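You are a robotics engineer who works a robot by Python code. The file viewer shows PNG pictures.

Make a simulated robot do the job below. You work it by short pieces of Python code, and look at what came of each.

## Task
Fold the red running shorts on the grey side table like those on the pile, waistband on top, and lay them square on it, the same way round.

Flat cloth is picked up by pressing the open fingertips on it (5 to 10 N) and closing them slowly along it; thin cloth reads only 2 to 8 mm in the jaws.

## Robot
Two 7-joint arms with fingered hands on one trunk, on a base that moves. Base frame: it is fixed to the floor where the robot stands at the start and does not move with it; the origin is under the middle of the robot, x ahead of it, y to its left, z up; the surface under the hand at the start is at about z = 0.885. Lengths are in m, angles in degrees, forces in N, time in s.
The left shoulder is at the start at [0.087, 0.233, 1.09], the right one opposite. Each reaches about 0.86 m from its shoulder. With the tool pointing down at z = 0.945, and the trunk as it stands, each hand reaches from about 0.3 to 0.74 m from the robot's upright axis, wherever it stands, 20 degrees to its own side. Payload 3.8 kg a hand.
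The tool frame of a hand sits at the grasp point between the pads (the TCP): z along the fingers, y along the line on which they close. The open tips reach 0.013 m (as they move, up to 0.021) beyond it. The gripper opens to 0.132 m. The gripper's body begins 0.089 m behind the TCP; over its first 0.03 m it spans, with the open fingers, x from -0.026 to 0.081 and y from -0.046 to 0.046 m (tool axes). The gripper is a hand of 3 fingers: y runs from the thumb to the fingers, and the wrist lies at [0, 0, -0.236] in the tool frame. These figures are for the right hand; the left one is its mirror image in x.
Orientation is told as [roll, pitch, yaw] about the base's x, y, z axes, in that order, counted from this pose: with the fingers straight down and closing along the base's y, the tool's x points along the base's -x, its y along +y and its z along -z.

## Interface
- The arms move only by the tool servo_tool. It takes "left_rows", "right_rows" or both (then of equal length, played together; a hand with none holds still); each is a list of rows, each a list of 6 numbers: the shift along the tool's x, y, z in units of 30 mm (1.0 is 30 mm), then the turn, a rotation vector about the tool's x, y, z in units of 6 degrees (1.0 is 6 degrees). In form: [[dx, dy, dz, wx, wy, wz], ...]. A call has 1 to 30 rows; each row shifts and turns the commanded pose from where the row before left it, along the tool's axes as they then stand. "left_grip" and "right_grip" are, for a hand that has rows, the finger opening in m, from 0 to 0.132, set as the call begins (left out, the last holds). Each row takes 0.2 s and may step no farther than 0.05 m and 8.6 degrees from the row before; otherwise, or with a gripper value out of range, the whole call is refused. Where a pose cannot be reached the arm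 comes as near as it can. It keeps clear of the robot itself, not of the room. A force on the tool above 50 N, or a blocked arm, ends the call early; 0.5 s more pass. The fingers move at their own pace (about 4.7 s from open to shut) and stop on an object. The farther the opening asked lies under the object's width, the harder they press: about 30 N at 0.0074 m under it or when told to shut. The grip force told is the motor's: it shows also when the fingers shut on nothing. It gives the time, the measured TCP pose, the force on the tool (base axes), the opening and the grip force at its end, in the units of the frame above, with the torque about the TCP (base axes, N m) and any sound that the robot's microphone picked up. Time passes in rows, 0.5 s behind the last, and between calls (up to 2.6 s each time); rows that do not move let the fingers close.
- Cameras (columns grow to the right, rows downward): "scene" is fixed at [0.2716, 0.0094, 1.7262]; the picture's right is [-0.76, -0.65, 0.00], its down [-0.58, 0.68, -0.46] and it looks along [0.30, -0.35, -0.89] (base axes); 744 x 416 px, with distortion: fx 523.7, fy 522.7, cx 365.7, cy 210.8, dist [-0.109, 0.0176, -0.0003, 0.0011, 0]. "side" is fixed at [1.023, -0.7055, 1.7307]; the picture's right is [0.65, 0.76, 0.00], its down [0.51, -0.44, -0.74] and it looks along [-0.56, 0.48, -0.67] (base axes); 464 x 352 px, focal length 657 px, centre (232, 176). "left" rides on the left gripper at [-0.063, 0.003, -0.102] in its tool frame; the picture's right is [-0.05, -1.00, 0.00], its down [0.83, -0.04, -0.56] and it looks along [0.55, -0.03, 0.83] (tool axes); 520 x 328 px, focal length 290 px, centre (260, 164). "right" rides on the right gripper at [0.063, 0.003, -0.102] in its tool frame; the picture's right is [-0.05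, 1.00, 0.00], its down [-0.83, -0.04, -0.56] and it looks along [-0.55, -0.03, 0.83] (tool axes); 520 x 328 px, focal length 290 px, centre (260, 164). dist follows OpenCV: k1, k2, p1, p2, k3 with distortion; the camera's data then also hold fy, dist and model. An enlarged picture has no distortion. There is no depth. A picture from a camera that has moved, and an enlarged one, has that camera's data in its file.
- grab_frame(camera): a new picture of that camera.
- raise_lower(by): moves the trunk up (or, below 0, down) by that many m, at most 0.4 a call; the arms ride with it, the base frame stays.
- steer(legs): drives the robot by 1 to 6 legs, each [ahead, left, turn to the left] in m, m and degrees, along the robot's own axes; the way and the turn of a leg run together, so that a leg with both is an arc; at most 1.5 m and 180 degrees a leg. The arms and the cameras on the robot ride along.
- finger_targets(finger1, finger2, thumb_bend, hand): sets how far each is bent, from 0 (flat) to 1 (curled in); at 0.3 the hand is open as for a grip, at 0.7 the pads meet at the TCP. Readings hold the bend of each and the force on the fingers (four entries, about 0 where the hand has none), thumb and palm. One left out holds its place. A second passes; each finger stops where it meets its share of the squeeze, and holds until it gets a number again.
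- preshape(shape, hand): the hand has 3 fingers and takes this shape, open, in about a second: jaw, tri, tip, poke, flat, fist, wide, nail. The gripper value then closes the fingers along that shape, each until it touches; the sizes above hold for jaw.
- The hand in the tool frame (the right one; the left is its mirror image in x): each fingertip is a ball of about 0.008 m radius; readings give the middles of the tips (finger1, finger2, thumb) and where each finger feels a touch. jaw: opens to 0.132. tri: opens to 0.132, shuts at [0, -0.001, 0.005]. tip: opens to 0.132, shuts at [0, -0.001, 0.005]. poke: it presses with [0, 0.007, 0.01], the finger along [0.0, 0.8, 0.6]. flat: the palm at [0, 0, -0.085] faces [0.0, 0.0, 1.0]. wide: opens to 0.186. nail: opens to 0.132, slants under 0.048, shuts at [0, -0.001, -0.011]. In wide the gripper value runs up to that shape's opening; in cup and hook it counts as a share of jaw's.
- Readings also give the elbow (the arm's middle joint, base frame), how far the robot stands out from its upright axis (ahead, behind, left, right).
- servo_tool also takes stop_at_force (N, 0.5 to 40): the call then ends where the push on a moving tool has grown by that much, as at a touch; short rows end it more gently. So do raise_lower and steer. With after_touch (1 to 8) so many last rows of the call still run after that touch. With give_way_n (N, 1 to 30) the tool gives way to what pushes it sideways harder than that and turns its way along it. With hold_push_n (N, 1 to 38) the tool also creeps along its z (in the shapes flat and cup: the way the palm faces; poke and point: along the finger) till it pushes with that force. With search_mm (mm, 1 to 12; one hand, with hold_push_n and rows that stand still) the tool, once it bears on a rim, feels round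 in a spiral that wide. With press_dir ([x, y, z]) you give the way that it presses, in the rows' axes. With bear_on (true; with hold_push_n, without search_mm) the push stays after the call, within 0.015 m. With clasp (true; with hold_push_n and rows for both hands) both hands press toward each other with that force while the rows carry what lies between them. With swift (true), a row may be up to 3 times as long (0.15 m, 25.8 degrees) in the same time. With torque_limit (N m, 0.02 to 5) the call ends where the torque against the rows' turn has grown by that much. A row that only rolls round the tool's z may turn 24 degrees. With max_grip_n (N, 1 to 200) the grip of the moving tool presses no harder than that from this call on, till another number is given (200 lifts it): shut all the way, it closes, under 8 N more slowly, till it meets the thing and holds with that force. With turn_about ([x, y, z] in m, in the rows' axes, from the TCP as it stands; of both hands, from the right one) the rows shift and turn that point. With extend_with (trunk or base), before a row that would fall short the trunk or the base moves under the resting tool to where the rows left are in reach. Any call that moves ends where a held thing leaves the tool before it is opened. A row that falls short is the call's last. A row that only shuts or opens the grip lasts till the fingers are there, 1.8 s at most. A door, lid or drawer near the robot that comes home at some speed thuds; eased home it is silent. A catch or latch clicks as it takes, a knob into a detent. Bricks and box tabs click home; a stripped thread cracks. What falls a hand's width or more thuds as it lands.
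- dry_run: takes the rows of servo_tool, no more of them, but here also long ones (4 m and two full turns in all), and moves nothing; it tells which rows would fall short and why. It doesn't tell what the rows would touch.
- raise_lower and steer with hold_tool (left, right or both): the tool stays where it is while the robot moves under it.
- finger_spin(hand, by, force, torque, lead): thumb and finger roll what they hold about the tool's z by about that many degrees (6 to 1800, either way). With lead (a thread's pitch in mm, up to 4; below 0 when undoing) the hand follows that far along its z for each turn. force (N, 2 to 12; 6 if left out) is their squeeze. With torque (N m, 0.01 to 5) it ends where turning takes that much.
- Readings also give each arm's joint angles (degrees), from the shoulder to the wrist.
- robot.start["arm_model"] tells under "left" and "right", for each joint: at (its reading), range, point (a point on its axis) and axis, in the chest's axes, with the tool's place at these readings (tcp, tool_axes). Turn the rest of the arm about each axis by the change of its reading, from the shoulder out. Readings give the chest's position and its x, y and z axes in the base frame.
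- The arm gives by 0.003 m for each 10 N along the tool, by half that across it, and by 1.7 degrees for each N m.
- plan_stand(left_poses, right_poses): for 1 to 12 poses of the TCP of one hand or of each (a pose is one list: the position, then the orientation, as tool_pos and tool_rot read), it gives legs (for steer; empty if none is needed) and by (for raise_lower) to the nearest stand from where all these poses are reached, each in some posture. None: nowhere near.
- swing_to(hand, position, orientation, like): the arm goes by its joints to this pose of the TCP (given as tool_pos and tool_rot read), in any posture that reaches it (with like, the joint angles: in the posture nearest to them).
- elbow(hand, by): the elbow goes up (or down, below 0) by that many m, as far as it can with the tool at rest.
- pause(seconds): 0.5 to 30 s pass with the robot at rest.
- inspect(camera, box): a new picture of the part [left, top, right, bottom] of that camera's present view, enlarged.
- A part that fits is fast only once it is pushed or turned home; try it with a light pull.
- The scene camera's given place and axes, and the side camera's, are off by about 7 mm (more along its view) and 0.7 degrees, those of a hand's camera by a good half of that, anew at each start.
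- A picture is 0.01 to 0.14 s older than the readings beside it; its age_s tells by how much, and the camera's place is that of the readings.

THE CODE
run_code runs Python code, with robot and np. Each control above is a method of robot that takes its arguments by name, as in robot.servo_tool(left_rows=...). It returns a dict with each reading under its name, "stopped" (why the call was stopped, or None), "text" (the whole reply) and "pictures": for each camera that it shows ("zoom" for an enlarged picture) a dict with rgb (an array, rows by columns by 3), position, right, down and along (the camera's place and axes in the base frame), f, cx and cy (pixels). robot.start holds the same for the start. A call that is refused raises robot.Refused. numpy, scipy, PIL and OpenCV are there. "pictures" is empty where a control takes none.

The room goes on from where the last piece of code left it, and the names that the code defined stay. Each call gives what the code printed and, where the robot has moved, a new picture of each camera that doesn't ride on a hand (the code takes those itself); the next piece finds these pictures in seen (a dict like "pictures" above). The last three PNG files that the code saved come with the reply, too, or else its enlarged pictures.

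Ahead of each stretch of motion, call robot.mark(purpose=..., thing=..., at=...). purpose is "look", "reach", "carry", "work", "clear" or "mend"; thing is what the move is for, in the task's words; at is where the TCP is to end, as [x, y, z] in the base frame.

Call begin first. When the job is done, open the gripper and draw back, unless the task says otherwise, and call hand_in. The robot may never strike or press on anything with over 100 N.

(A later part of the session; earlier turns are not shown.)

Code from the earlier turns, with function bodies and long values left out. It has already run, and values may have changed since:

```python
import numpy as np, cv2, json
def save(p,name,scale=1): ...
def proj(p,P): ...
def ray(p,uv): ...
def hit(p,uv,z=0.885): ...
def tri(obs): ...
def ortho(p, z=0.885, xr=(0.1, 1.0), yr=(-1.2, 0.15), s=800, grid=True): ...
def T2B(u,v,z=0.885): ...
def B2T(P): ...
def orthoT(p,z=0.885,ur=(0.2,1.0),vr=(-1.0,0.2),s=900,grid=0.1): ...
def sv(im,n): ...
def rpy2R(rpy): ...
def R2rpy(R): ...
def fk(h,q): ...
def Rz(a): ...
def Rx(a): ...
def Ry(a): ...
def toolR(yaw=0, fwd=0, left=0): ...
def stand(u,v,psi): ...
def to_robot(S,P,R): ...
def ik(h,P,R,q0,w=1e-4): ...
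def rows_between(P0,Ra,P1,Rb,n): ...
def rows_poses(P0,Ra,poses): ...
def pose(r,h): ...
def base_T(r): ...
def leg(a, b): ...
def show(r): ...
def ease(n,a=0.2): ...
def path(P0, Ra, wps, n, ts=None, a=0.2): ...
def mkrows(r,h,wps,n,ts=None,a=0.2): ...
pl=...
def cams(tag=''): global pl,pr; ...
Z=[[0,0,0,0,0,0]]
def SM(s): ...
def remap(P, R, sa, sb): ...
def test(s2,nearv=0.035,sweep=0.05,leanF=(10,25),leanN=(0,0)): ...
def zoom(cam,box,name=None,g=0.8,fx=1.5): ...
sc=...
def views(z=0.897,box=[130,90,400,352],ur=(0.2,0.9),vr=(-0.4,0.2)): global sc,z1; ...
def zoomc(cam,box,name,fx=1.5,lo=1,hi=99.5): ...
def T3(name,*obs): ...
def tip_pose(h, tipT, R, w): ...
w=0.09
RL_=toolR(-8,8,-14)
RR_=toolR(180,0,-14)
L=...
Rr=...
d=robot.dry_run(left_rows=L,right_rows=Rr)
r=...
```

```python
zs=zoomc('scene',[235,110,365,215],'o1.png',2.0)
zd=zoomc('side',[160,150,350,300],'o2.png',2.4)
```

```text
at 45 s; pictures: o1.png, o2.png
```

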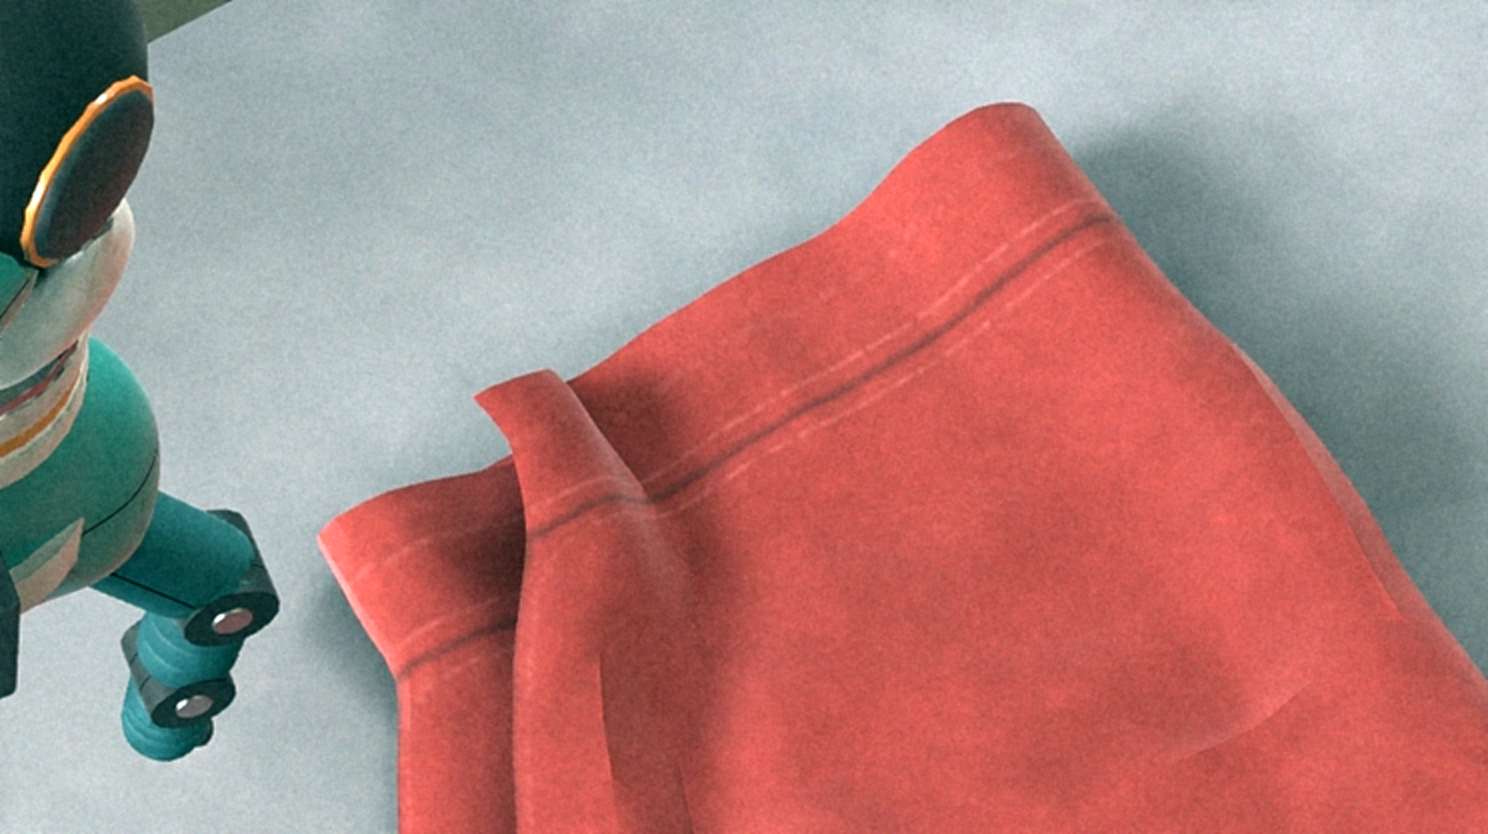

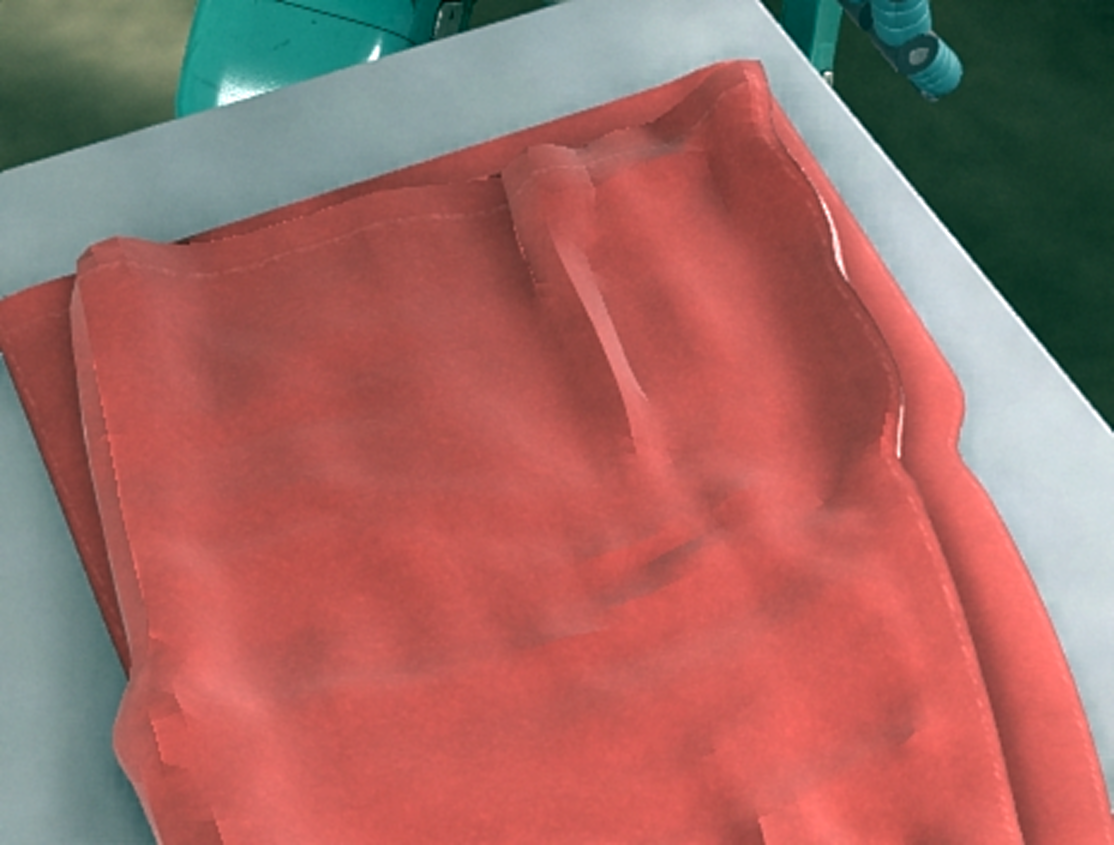

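```python
s3=np.array([0.03,0.025,-43.0])
robot.mark(purpose='reach',thing='red running shorts (waistband)',at=[float(x) for x in T2B(0.78,-0.125,0.905)])
r=robot.steer(legs=[leg(base_T(r),s3)]); show(r); cams()
zs=zoomc('left',[260,0,520,200],'o1.png',2.0)
```

```text
stopped: None t 46.5 base [ 2.90e-02  2.40e-02 -4.32e+01] chest [0.0547, -0.0177, 1.0768]
left T [ 0.7499 -0.0183  0.9833] rot [15.1 -5.8 -8.7] F [0.1, 0.0, 0.2] open 0.0881 gf 0.1 ff [0.0, 0.1, 0.0, 0.0, 0.0, 0.1] q [119.8, 82.0, -82.3, 75.5, -90.1, 105.3, -36.8]
right T [0.4262 0.0429 0.983 ] rot [ -14.1    0.3 -178.7] F [-0.1, -0.1, 0.5] open 0.0888 gf 0.0 ff [0.0, 0.0, 0.0, 0.0, 0.0, 0.1] q [141.6, 2.1, -72.3, 69.7, -63.6, 80.6, -35.8]
at 46 s; pictures: scene, side, hands.png, o1.png
```

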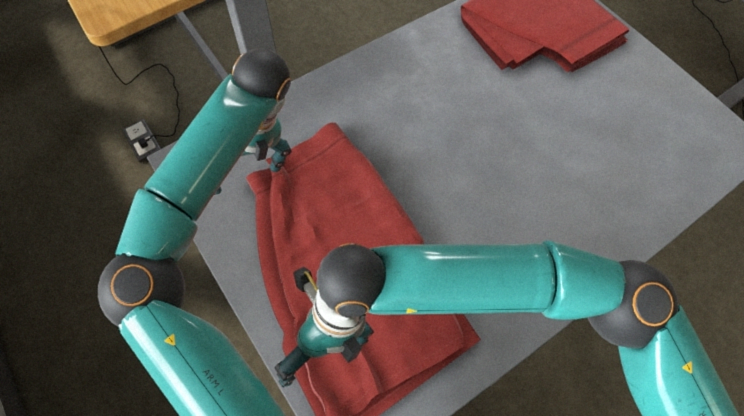

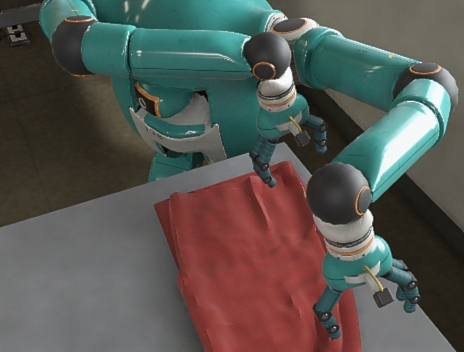

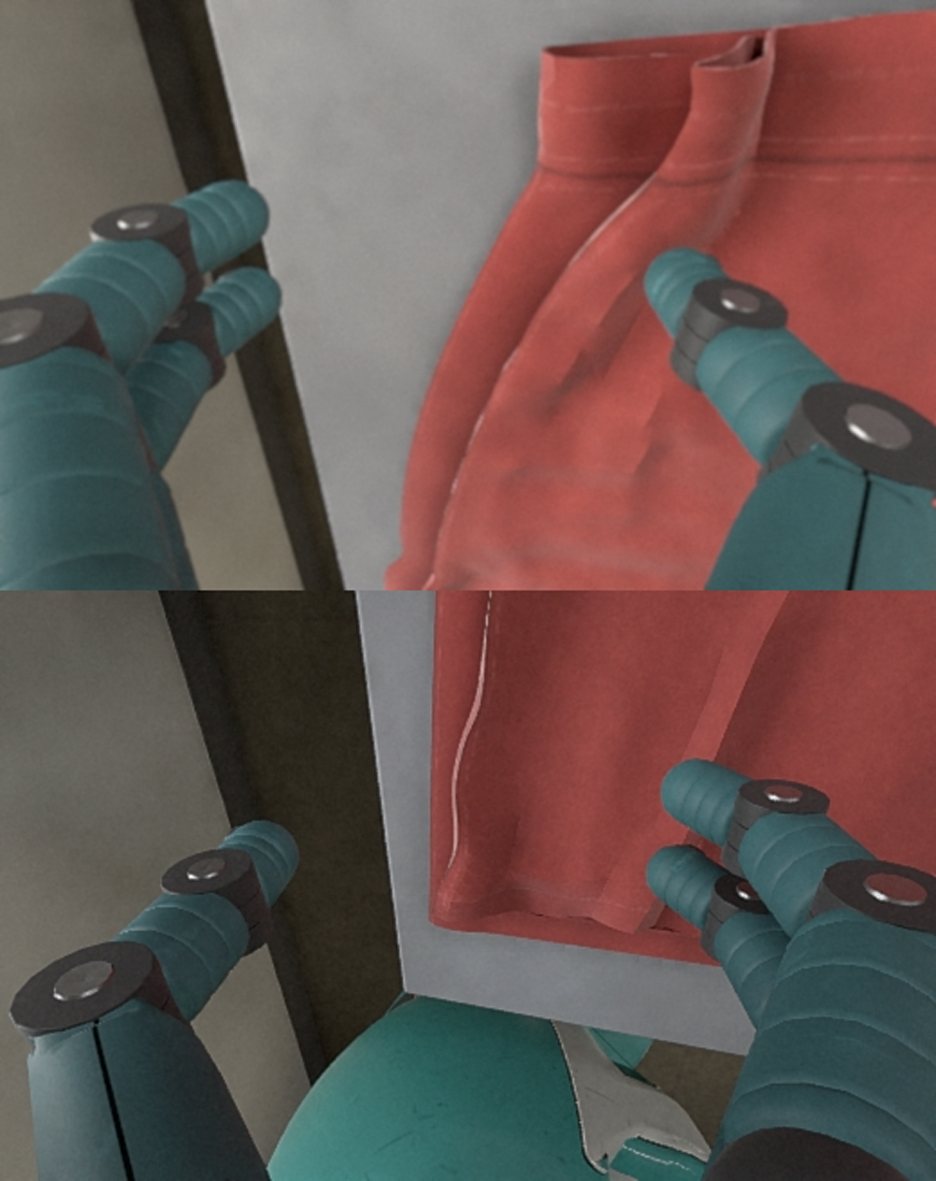

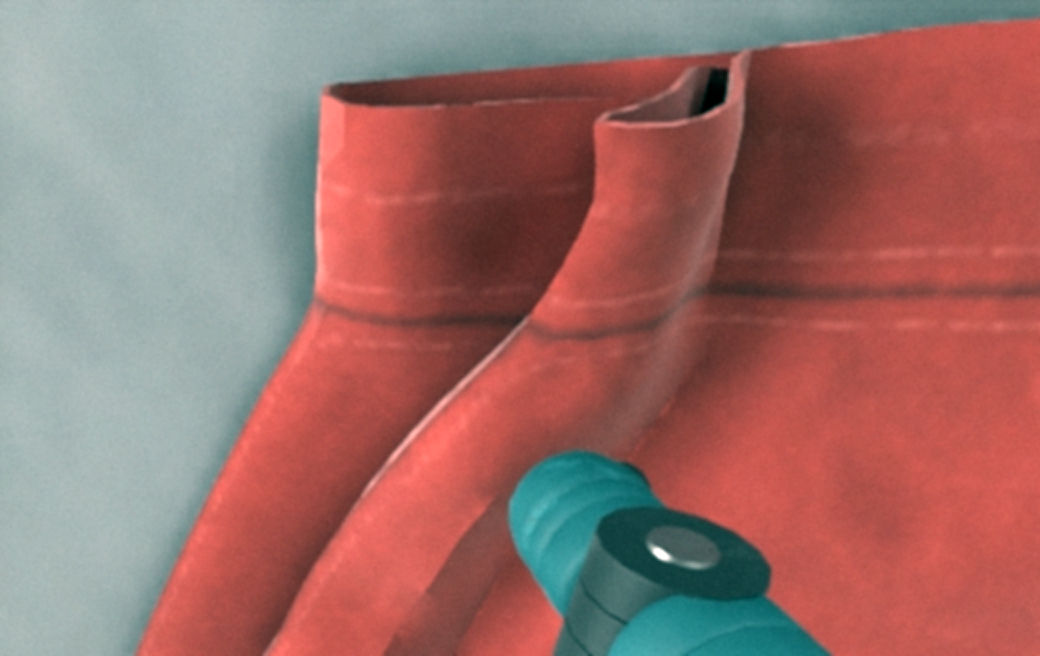

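```python
RL2=toolR(-8,4,-12)
robot.mark(purpose='mend',thing='red running shorts (smooth the waistband corner)',at=[float(x) for x in tip_pose('left',(0.775,-0.03,0.905),RL2,w)[0]])
L=mkrows(r,'left',[tip_pose('left',(0.768,-0.112,0.945),RL2,w),tip_pose('left',(0.772,-0.112,0.912),RL2,w),tip_pose('left',(0.774,-0.085,0.9065),RL2,w),tip_pose('left',(0.775,-0.04,0.9035),RL2,w),tip_pose('left',(0.775,-0.03,0.945),RL2,w)],26,ts=[0.2,0.36,0.52,0.82,1],a=0.1)
Rr=mkrows(r,'right',[(T2B(0.33,-0.2,1.02),toolR(-158,0,-6)),(T2B(0.19,-0.40,1.02),toolR(-133))],26,a=0.25)
d=robot.dry_run(left_rows=L,right_rows=Rr); print(d['text'][:300])
if d['text'].startswith('every row is in reach'):
    r=robot.servo_tool(left_rows=L,right_rows=Rr); show(r); cams(); views()
```

```text
every row is in reach
left fingertips at the last pose, as now bent (base frame): [[0.793, -0.138, 0.968], [0.771, -0.128, 0.966], [0.741, -0.229, 0.946]]
right fingertips at the last pose, as now bent (base frame): [[0.118, -0.474, 1.015], [0.098, -0.486, 1.015], [0.052, -0.389, 1.016]]
stopped: None t 51.9 base [ 2.90e-02  2.30e-02 -4.32e+01] chest [0.0548, -0.0175, 1.0766]
left T [0.782  0.0221 0.9611] rot [12.6 -2.4 -8.4] F [0.1, 0.0, 0.2] open 0.0905 gf 0.1 ff [0.0, 0.1, 0.1, 0.1, 0.0, 0.0] q [114.4, 84.0, -80.1, 67.3, -89.4, 102.7, -47.1]
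right T [ 0.1902 -0.4     1.0197] rot [-2.000e-01  1.000e-01 -1.331e+02] F [0.2, -0.1, -0.3] open 0.0888 gf 0.1 ff [0.0, 0.0, 0.0, 0.0, 0.0, 0.1] q [118.5, 78.6, -58.9, 118.9, -65.3, 103.5, -107.7]
at 52 s; pictures: scene, side, hands.png, o3.png, o1.png
```

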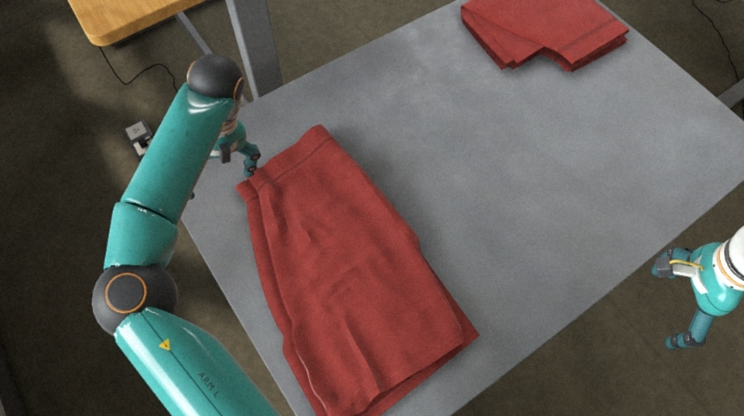

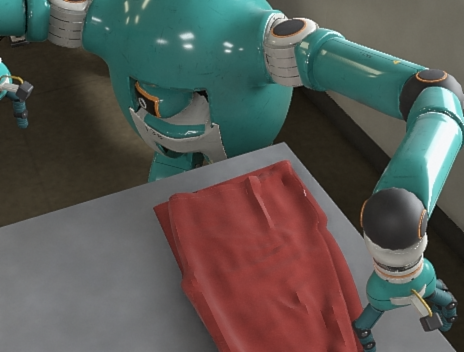

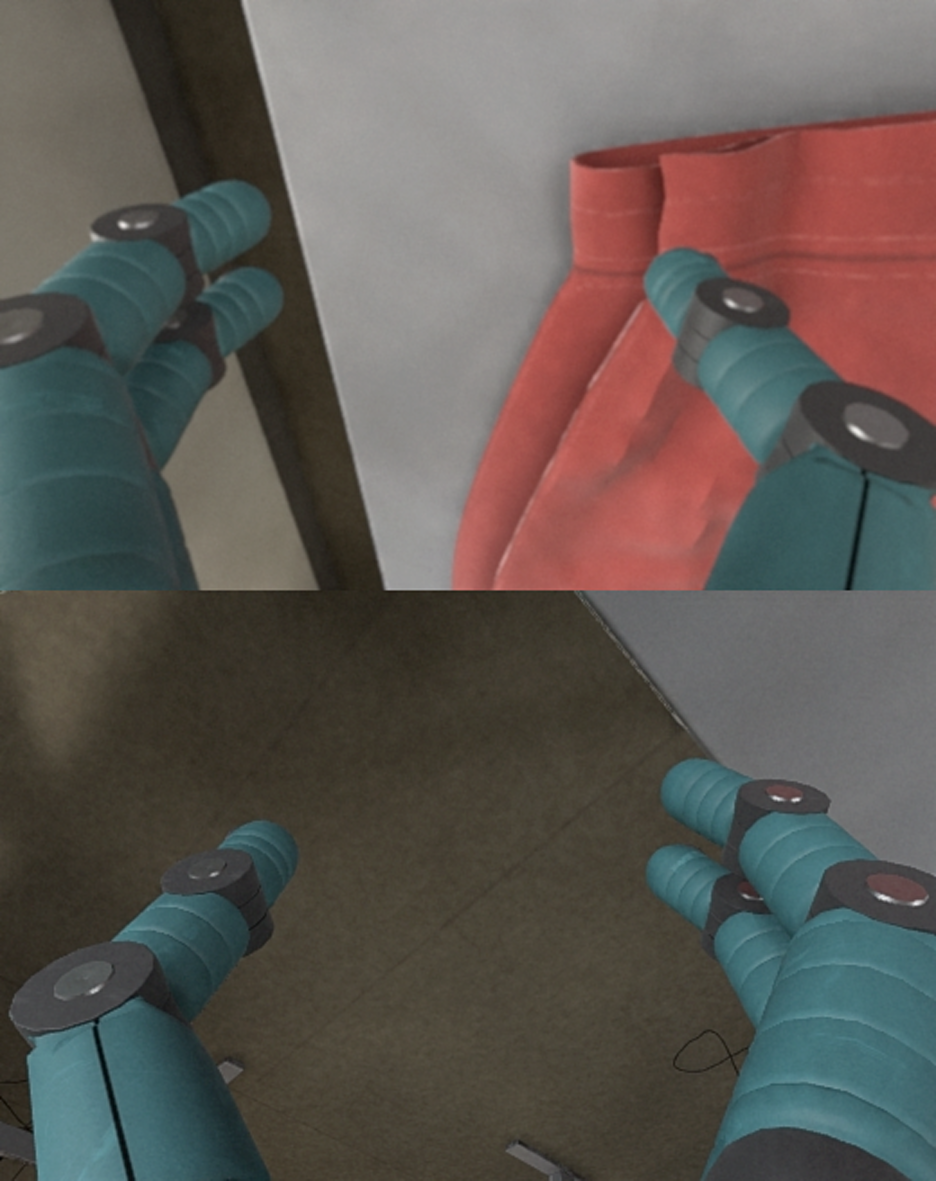

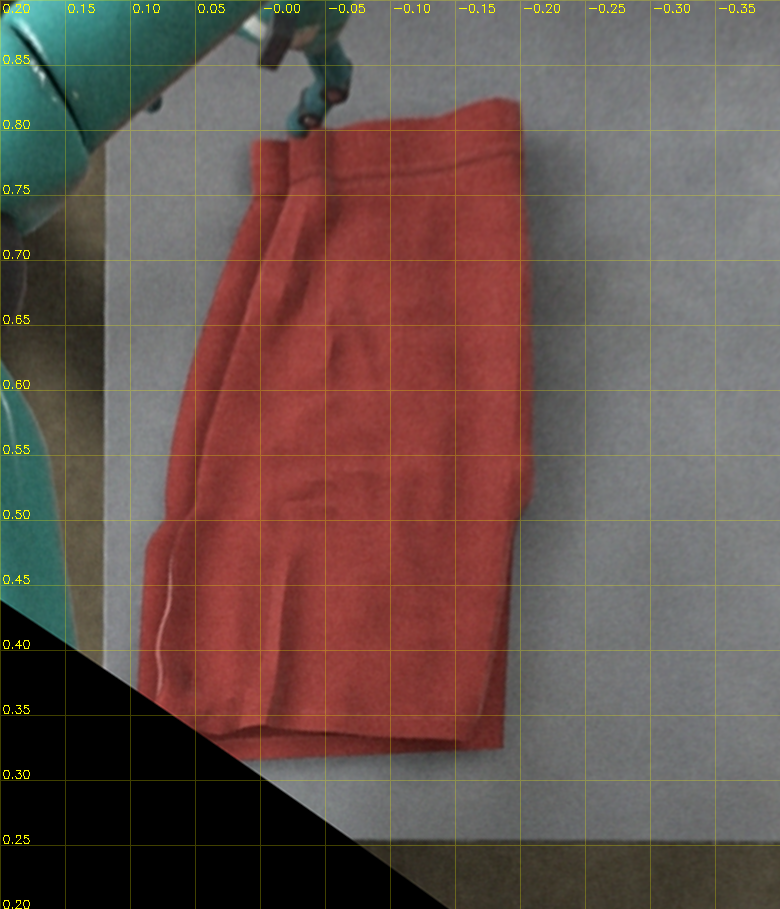

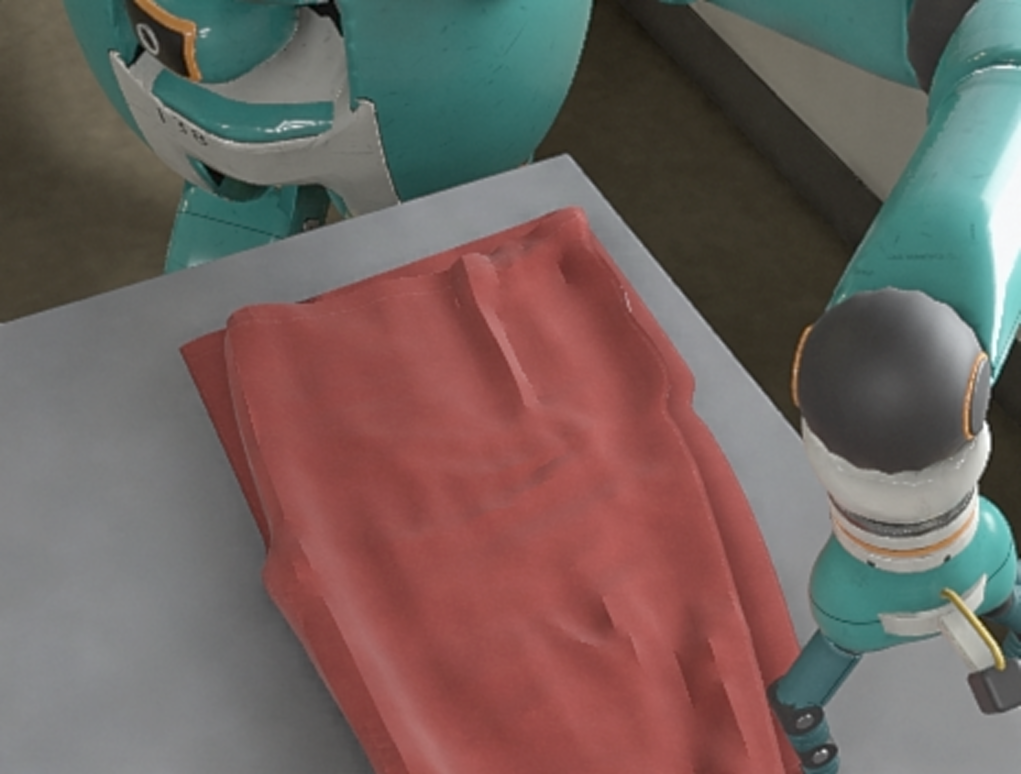

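```python
sc_half=sc
robot.mark(purpose='reach',thing='red running shorts (waistband)',at=[float(x) for x in T2B(0.775,-0.092,0.905)])
L=mkrows(r,'left',[(T2B(0.777,-0.093,0.955),toolR(-87,0))],12)
d=robot.dry_run(left_rows=L); print(d['text'][:300])
if d['text'].startswith('every row is in reach'):
    r=robot.servo_tool(left_rows=L,left_grip=0.046); show(r); cams()
    sv(orthoT(pl,z=0.895,ur=(0.68,0.88),vr=(-0.2,0.05),s=3500,grid=0.02),'o1.png')
```

```text
every row is in reach
left fingertips at the last pose, as now bent (base frame): [[0.775, -0.314, 0.95], [0.78, -0.291, 0.949], [0.673, -0.28, 0.952]]
stopped: None t 54.6 base [ 2.90e-02  2.30e-02 -4.32e+01] chest [0.0549, -0.0175, 1.0765]
left T [ 0.7765 -0.0937  0.9557] rot [  0.   -0.3 -87.5] F [0.0, 0.1, 0.0] open 0.0458 gf 0.0 ff [0.0, 0.0, 0.0, 0.0, 0.0, 0.1] q [114.8, 70.8, -76.0, 52.3, -82.9, 98.3, -126.3]
right T [ 0.1905 -0.3997  1.0198] rot [-2.000e-01  1.000e-01 -1.331e+02] F [0.1, -0.3, -0.6] open 0.0888 gf 0.0 ff [0.0, 0.1, 0.0, 0.0, 0.1, 0.0] q [118.6, 78.6, -59.0, 118.9, -65.3, 103.6, -107.6]
at 55 s; pictures: scene, side, hands.png, o1.png
```

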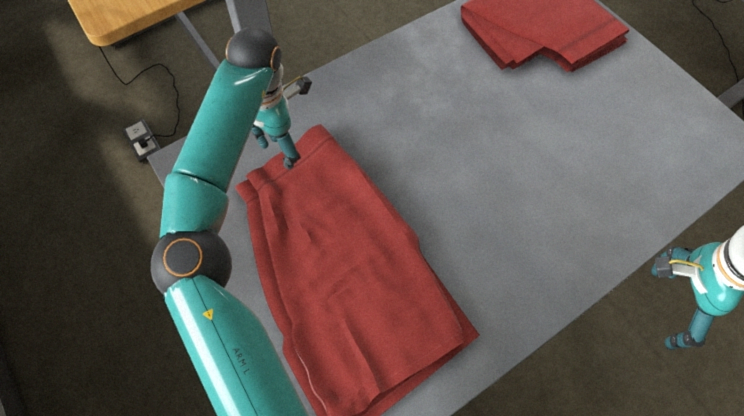

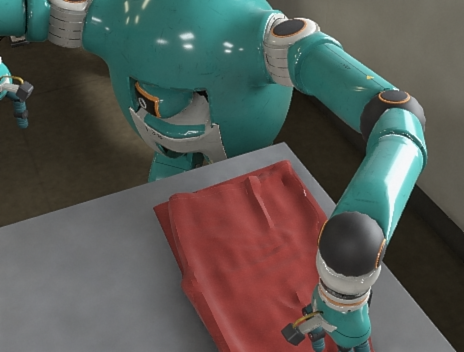

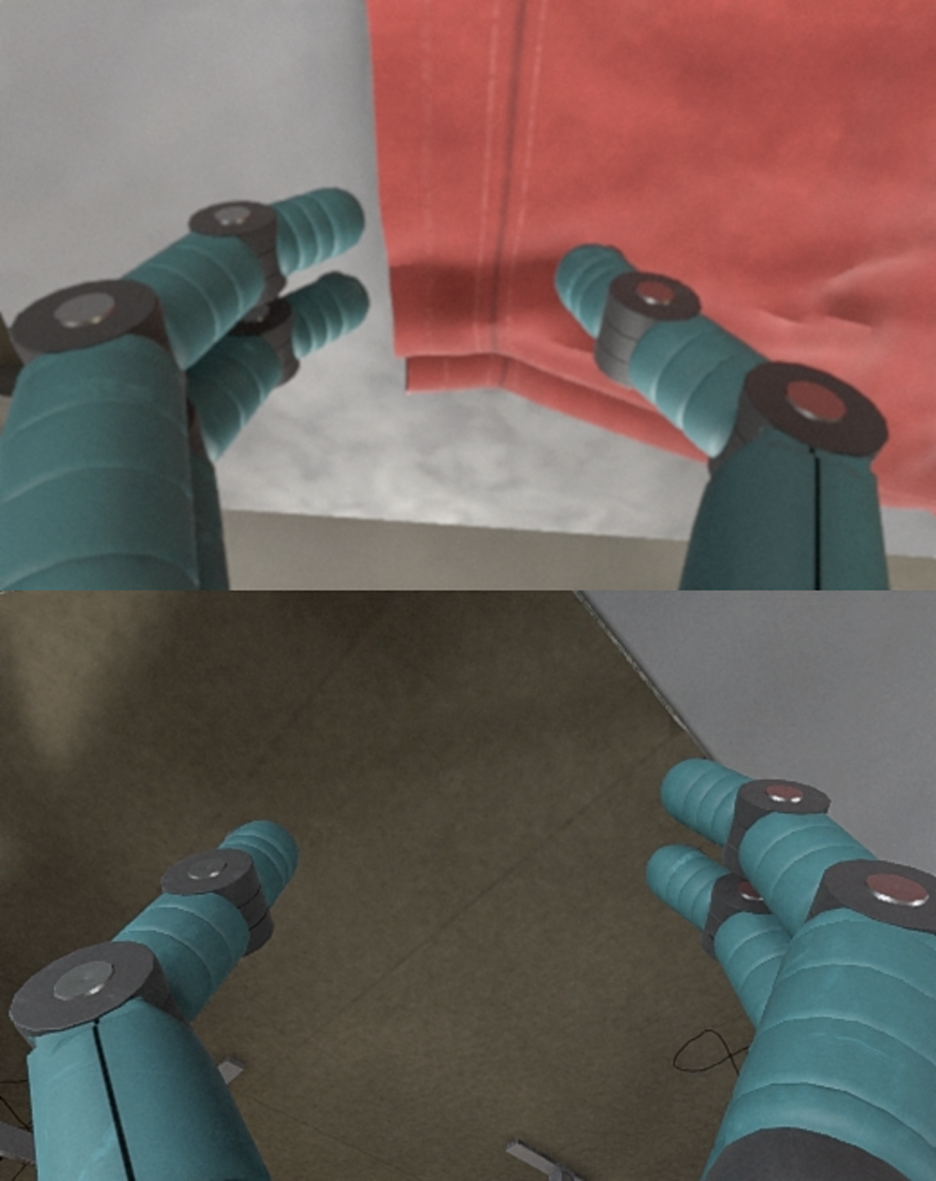

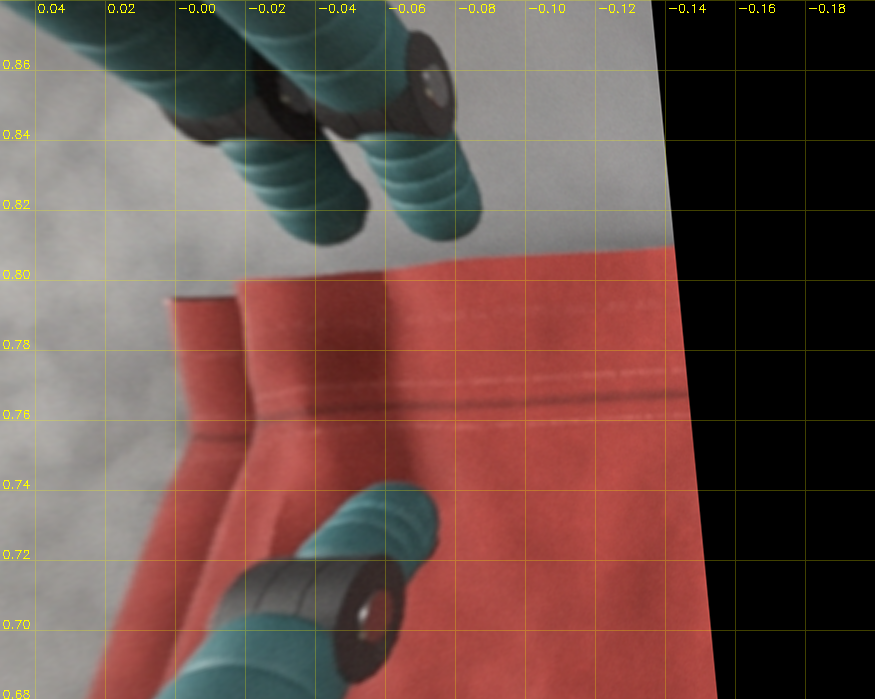

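```python
L=mkrows(r,'left',[(T2B(0.770,-0.093,0.911),toolR(-86,-2.0))],6)
r=robot.servo_tool(left_rows=L); show(r)
r=robot.servo_tool(left_rows=Z*6,hold_push_n=8); show(r)
P,R=pose(r,'left'); print('torque tool',R.T@np.array(r['left_ft_torque']),'force tool',R.T@np.array(r['left_force']))
cams()
```

```text
stopped: None t 56.2 base [ 2.90e-02  2.30e-02 -4.32e+01] chest [0.0549, -0.0175, 1.0765]
left T [ 0.77   -0.0926  0.9098] rot [ -2.    0.4 -85.7] F [0.1, -0.1, 0.3] open 0.0458 gf 0.0 ff [0.0, 0.0, 0.0, 0.0, 0.0, 0.0] q [109.7, 70.9, -75.8, 54.7, -81.5, 94.8, -123.5]
right T [ 0.1905 -0.3997  1.0198] rot [-2.000e-01  1.000e-01 -1.331e+02] F [0.1, -0.2, -0.6] open 0.0888 gf 0.1 ff [0.0, 0.1, 0.1, 0.0, 0.1, 0.1] q [118.6, 78.6, -59.0, 118.9, -65.3, 103.6, -107.6]
stopped: None t 57.8 base [ 2.90e-02  2.30e-02 -4.32e+01] chest [0.0544, -0.0171, 1.0766]
left T [ 0.7702 -0.0929  0.905 ] rot [ -1.6   0.2 -85.7] F [0.2, 1.1, 7.5] open 0.0461 gf 0.1 ff [0.1, 0.0, 0.1, 0.0, 0.1, 0.0] q [109.0, 71.1, -75.8, 55.4, -81.7, 93.8, -123.1]
right T [ 0.1897 -0.3993  1.02  ] rot [-2.000e-01  1.000e-01 -1.331e+02] F [0.1, -0.3, -0.6] open 0.0888 gf 0.0 ff [0.0, 0.1, 0.1, 0.0, 0.0, 0.1] q [118.5, 78.6, -59.0, 119.0, -65.2, 103.6, -107.6]
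torque tool [-0.18236938  0.00336386 -0.02073872] force tool [ 1.14418047 -0.21700976 -7.49291384]
at 58 s; pictures: scene, side, hands.png
```

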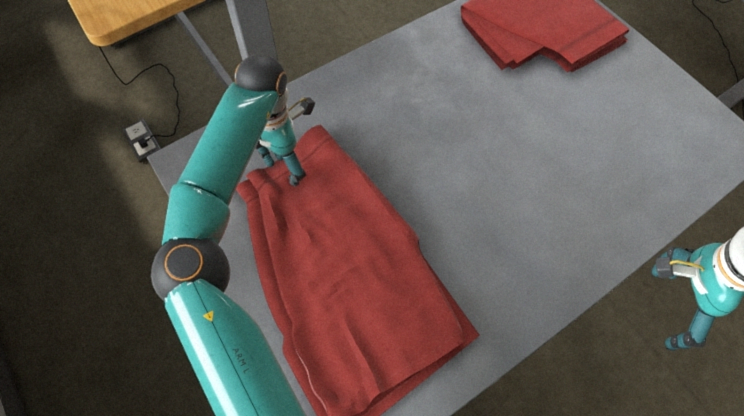

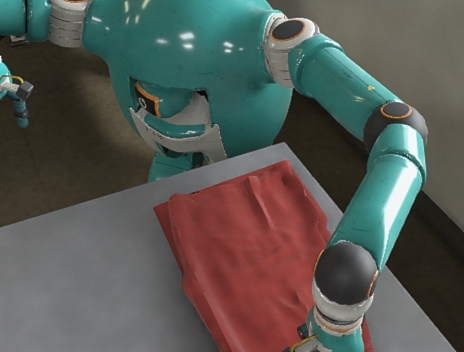

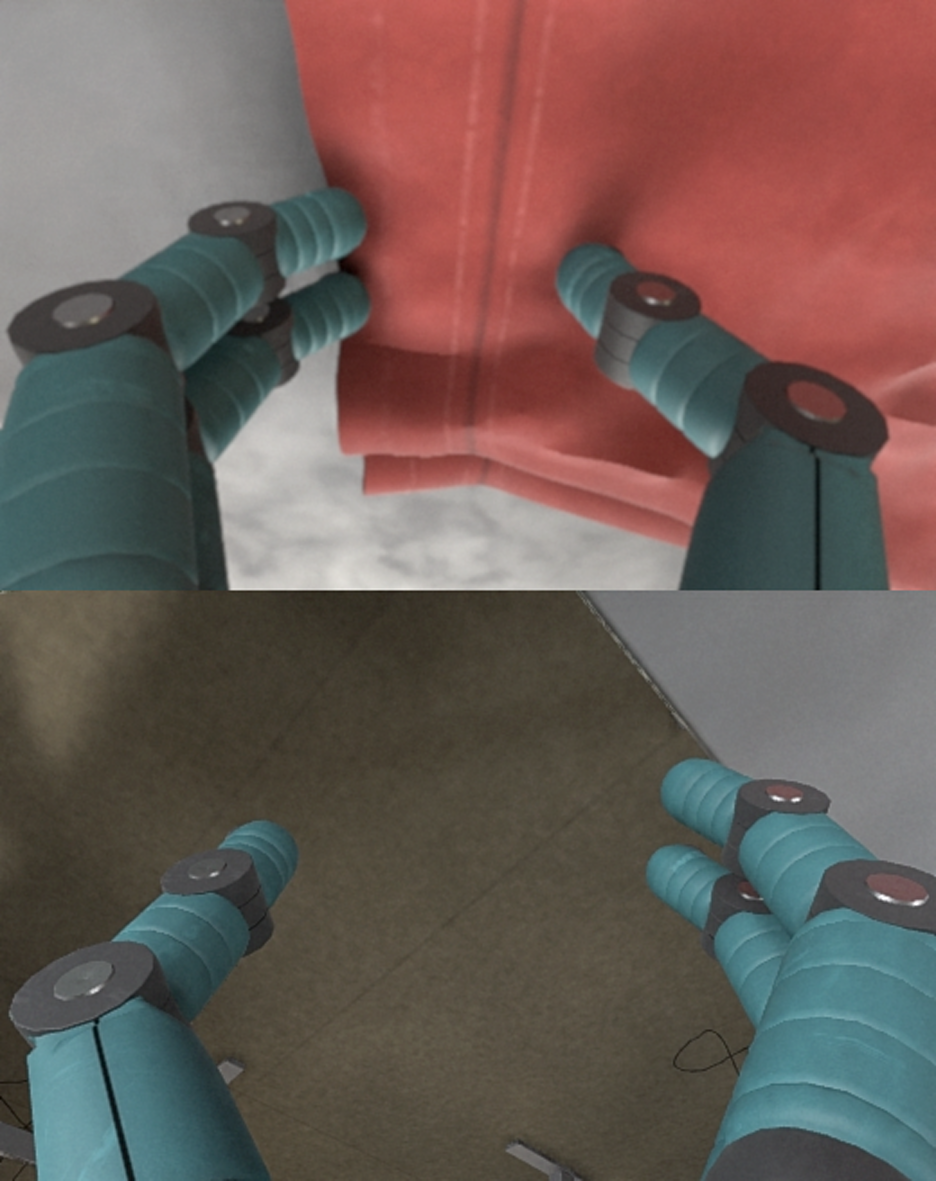

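```python
robot.mark(purpose='work',thing='red running shorts (pinch the waistband)',at=[float(x) for x in T2B(0.752,-0.094,0.905)])
s=0.0022/0.03
r=robot.servo_tool(left_rows=[[0,-s,0,-0.04,0,0]]*2+[[0,-s,0,0,0,0]]*6+Z*4,left_grip=0.0,hold_push_n=8); show(r)
print(r['left_fingertips']); cams(); zs=zoomc('scene',[220,100,365,215],'o1.png',2.0)
```

```text
stopped: None t 60.4 base [ 2.90e-02  2.30e-02 -4.32e+01] chest [0.0545, -0.0173, 1.0765]
left T [ 0.7528 -0.0942  0.9046] rot [ -1.3  -0.1 -85.6] F [0.5, -0.6, 6.8] open 0.012 gf 29.8 ff [0.0, 0.0, 0.0, 0.0, 0.0, 0.0] q [108.3, 74.0, -75.2, 63.1, -81.3, 92.9, -118.3]
right T [ 0.1898 -0.3994  1.0202] rot [-2.000e-01  1.000e-01 -1.331e+02] F [0.1, -0.3, -0.6] open 0.0888 gf 0.1 ff [0.0, 0.1, 0.0, 0.0, 0.0, 0.0] q [118.6, 78.6, -58.9, 119.0, -65.2, 103.6, -107.6]
[[-0.0113, 0.0154, 0.0043], [0.0122, 0.0153, 0.0036], [-0.0007, -0.0043, 0.0011]]
at 61 s; pictures: scene, side, hands.png, o1.png
```

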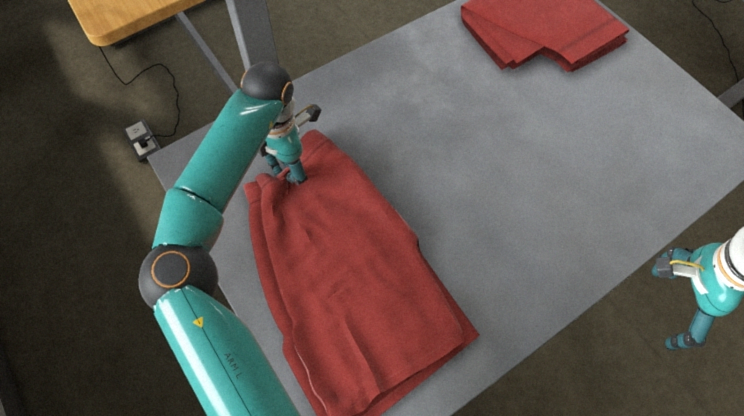

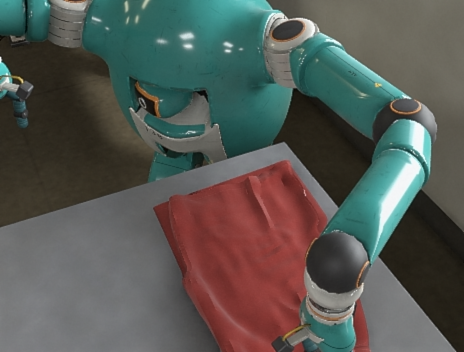

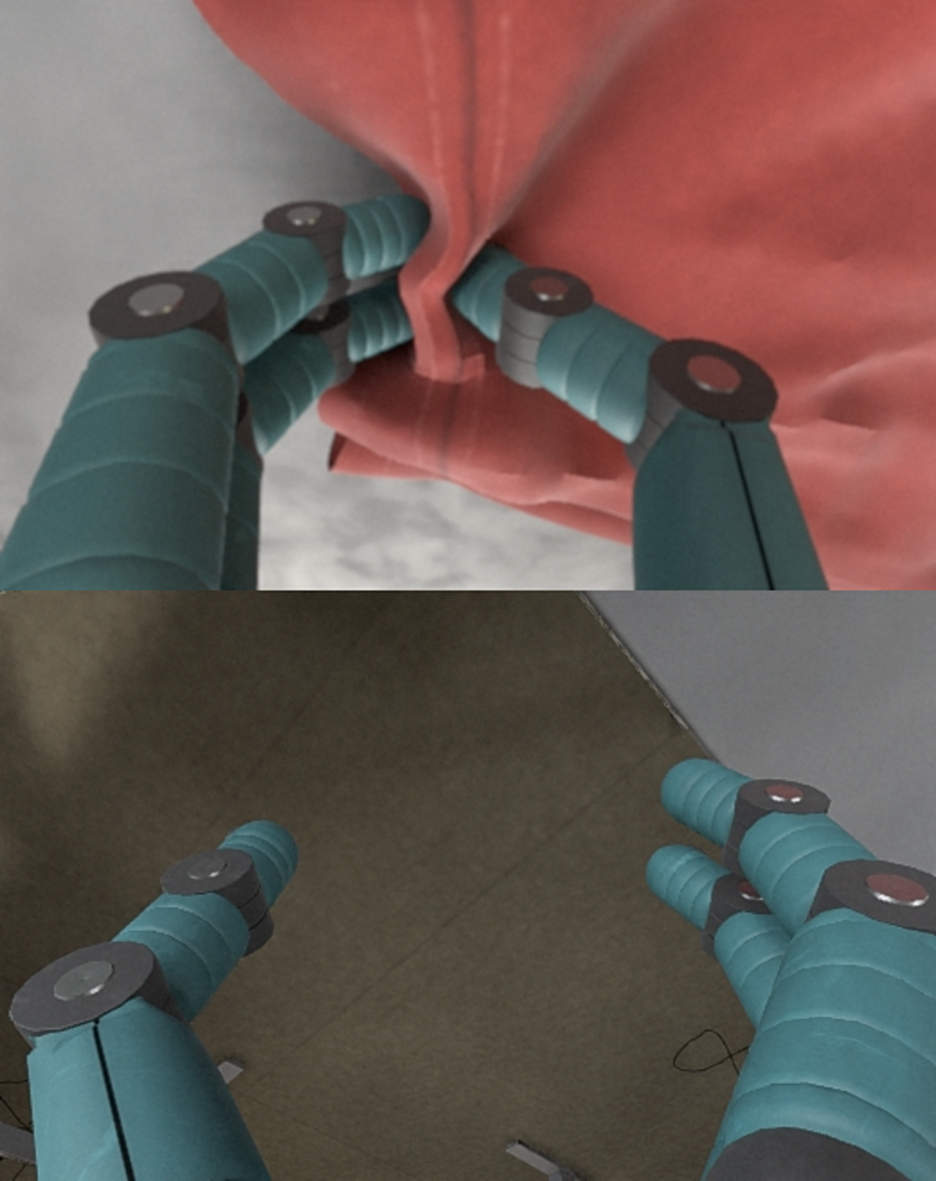

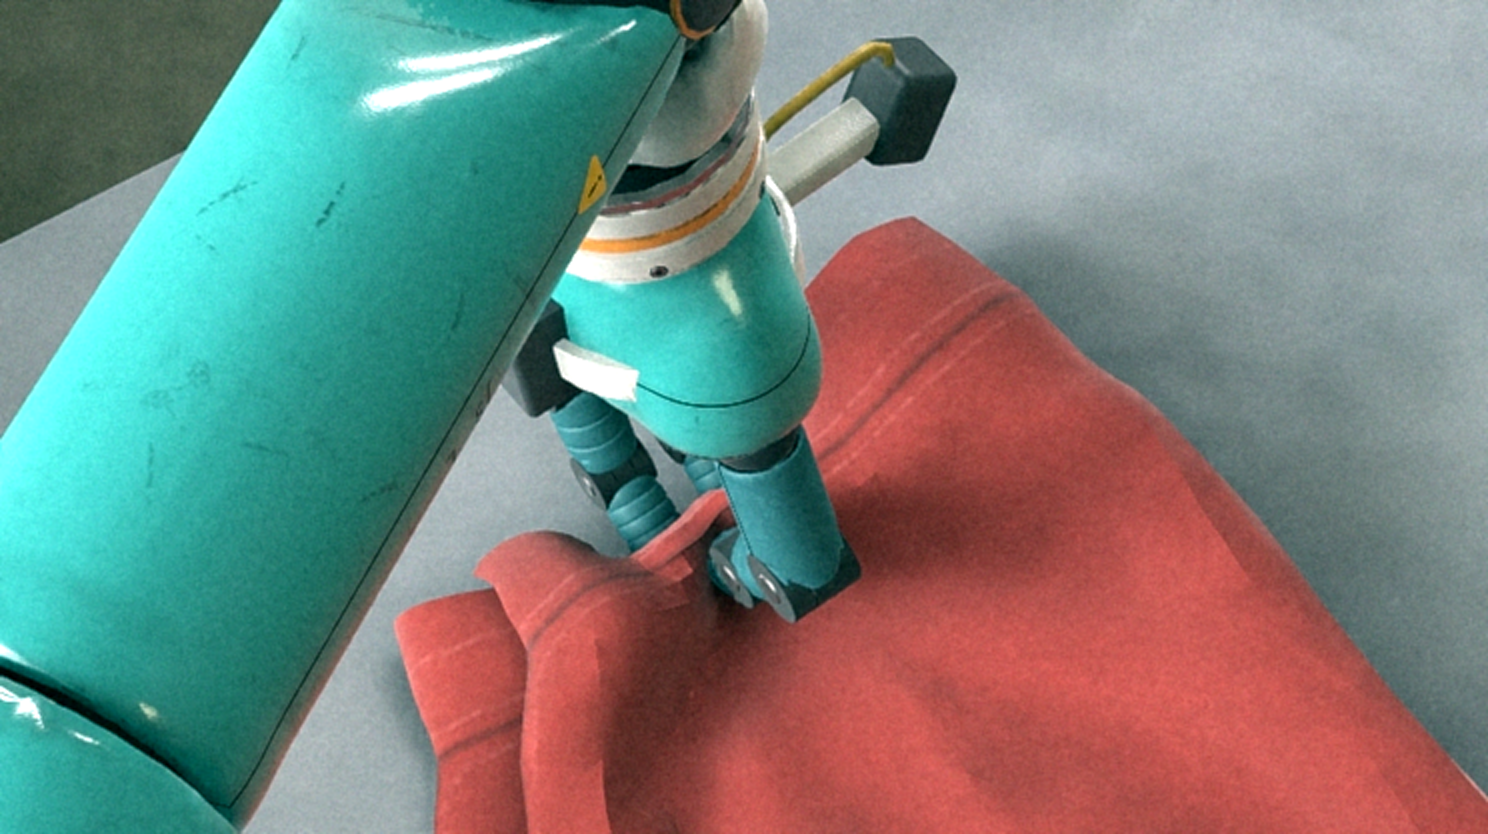

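```python
phi=np.radians(2.8)
def AB(u,z,v0=-0.094): return T2B(u,v0+(u-0.753)*np.tan(phi),z)
robot.mark(purpose='work',thing='red running shorts (fold the waistband over the legs)',at=[float(x) for x in AB(0.34,0.935)])
L=mkrows(r,'left',[(AB(0.735,0.945),toolR(-86,-4)),(AB(0.675,1.02),toolR(-87,-8)),(AB(0.60,1.075),toolR(-87,-6))],13)
d=robot.dry_run(left_rows=L); print(d['text'][:300])
if d['text'].startswith('every row is in reach'):
    r=robot.servo_tool(left_rows=L); show(r); cams(); views()
```

```text
every row is in reach
left fingertips at the last pose, as now bent (base frame): [[0.565, -0.268, 1.066], [0.57, -0.245, 1.067], [0.549, -0.253, 1.072]]
stopped: None t 64.3 base [ 2.90e-02  2.30e-02 -4.32e+01] chest [0.0551, -0.0176, 1.076]
left T [ 0.6005 -0.1023  1.0723] rot [ -6.2   0.7 -87.1] F [0.1, 0.3, -0.9] open 0.0113 gf 30.0 ff [0.0, 0.0, 0.0, 0.1, 0.0, 0.0] q [128.0, 80.1, -72.8, 85.3, -65.7, 111.0, -94.1]
right T [ 0.1904 -0.3996  1.0201] rot [-2.000e-01  1.000e-01 -1.331e+02] F [0.1, -0.3, -0.4] open 0.0888 gf 0.1 ff [0.0, 0.1, 0.0, 0.0, 0.0, 0.1] q [118.7, 78.6, -58.9, 118.9, -65.1, 103.7, -107.6]
at 64 s; pictures: scene, side, hands.png, o3.png, o1.png
```

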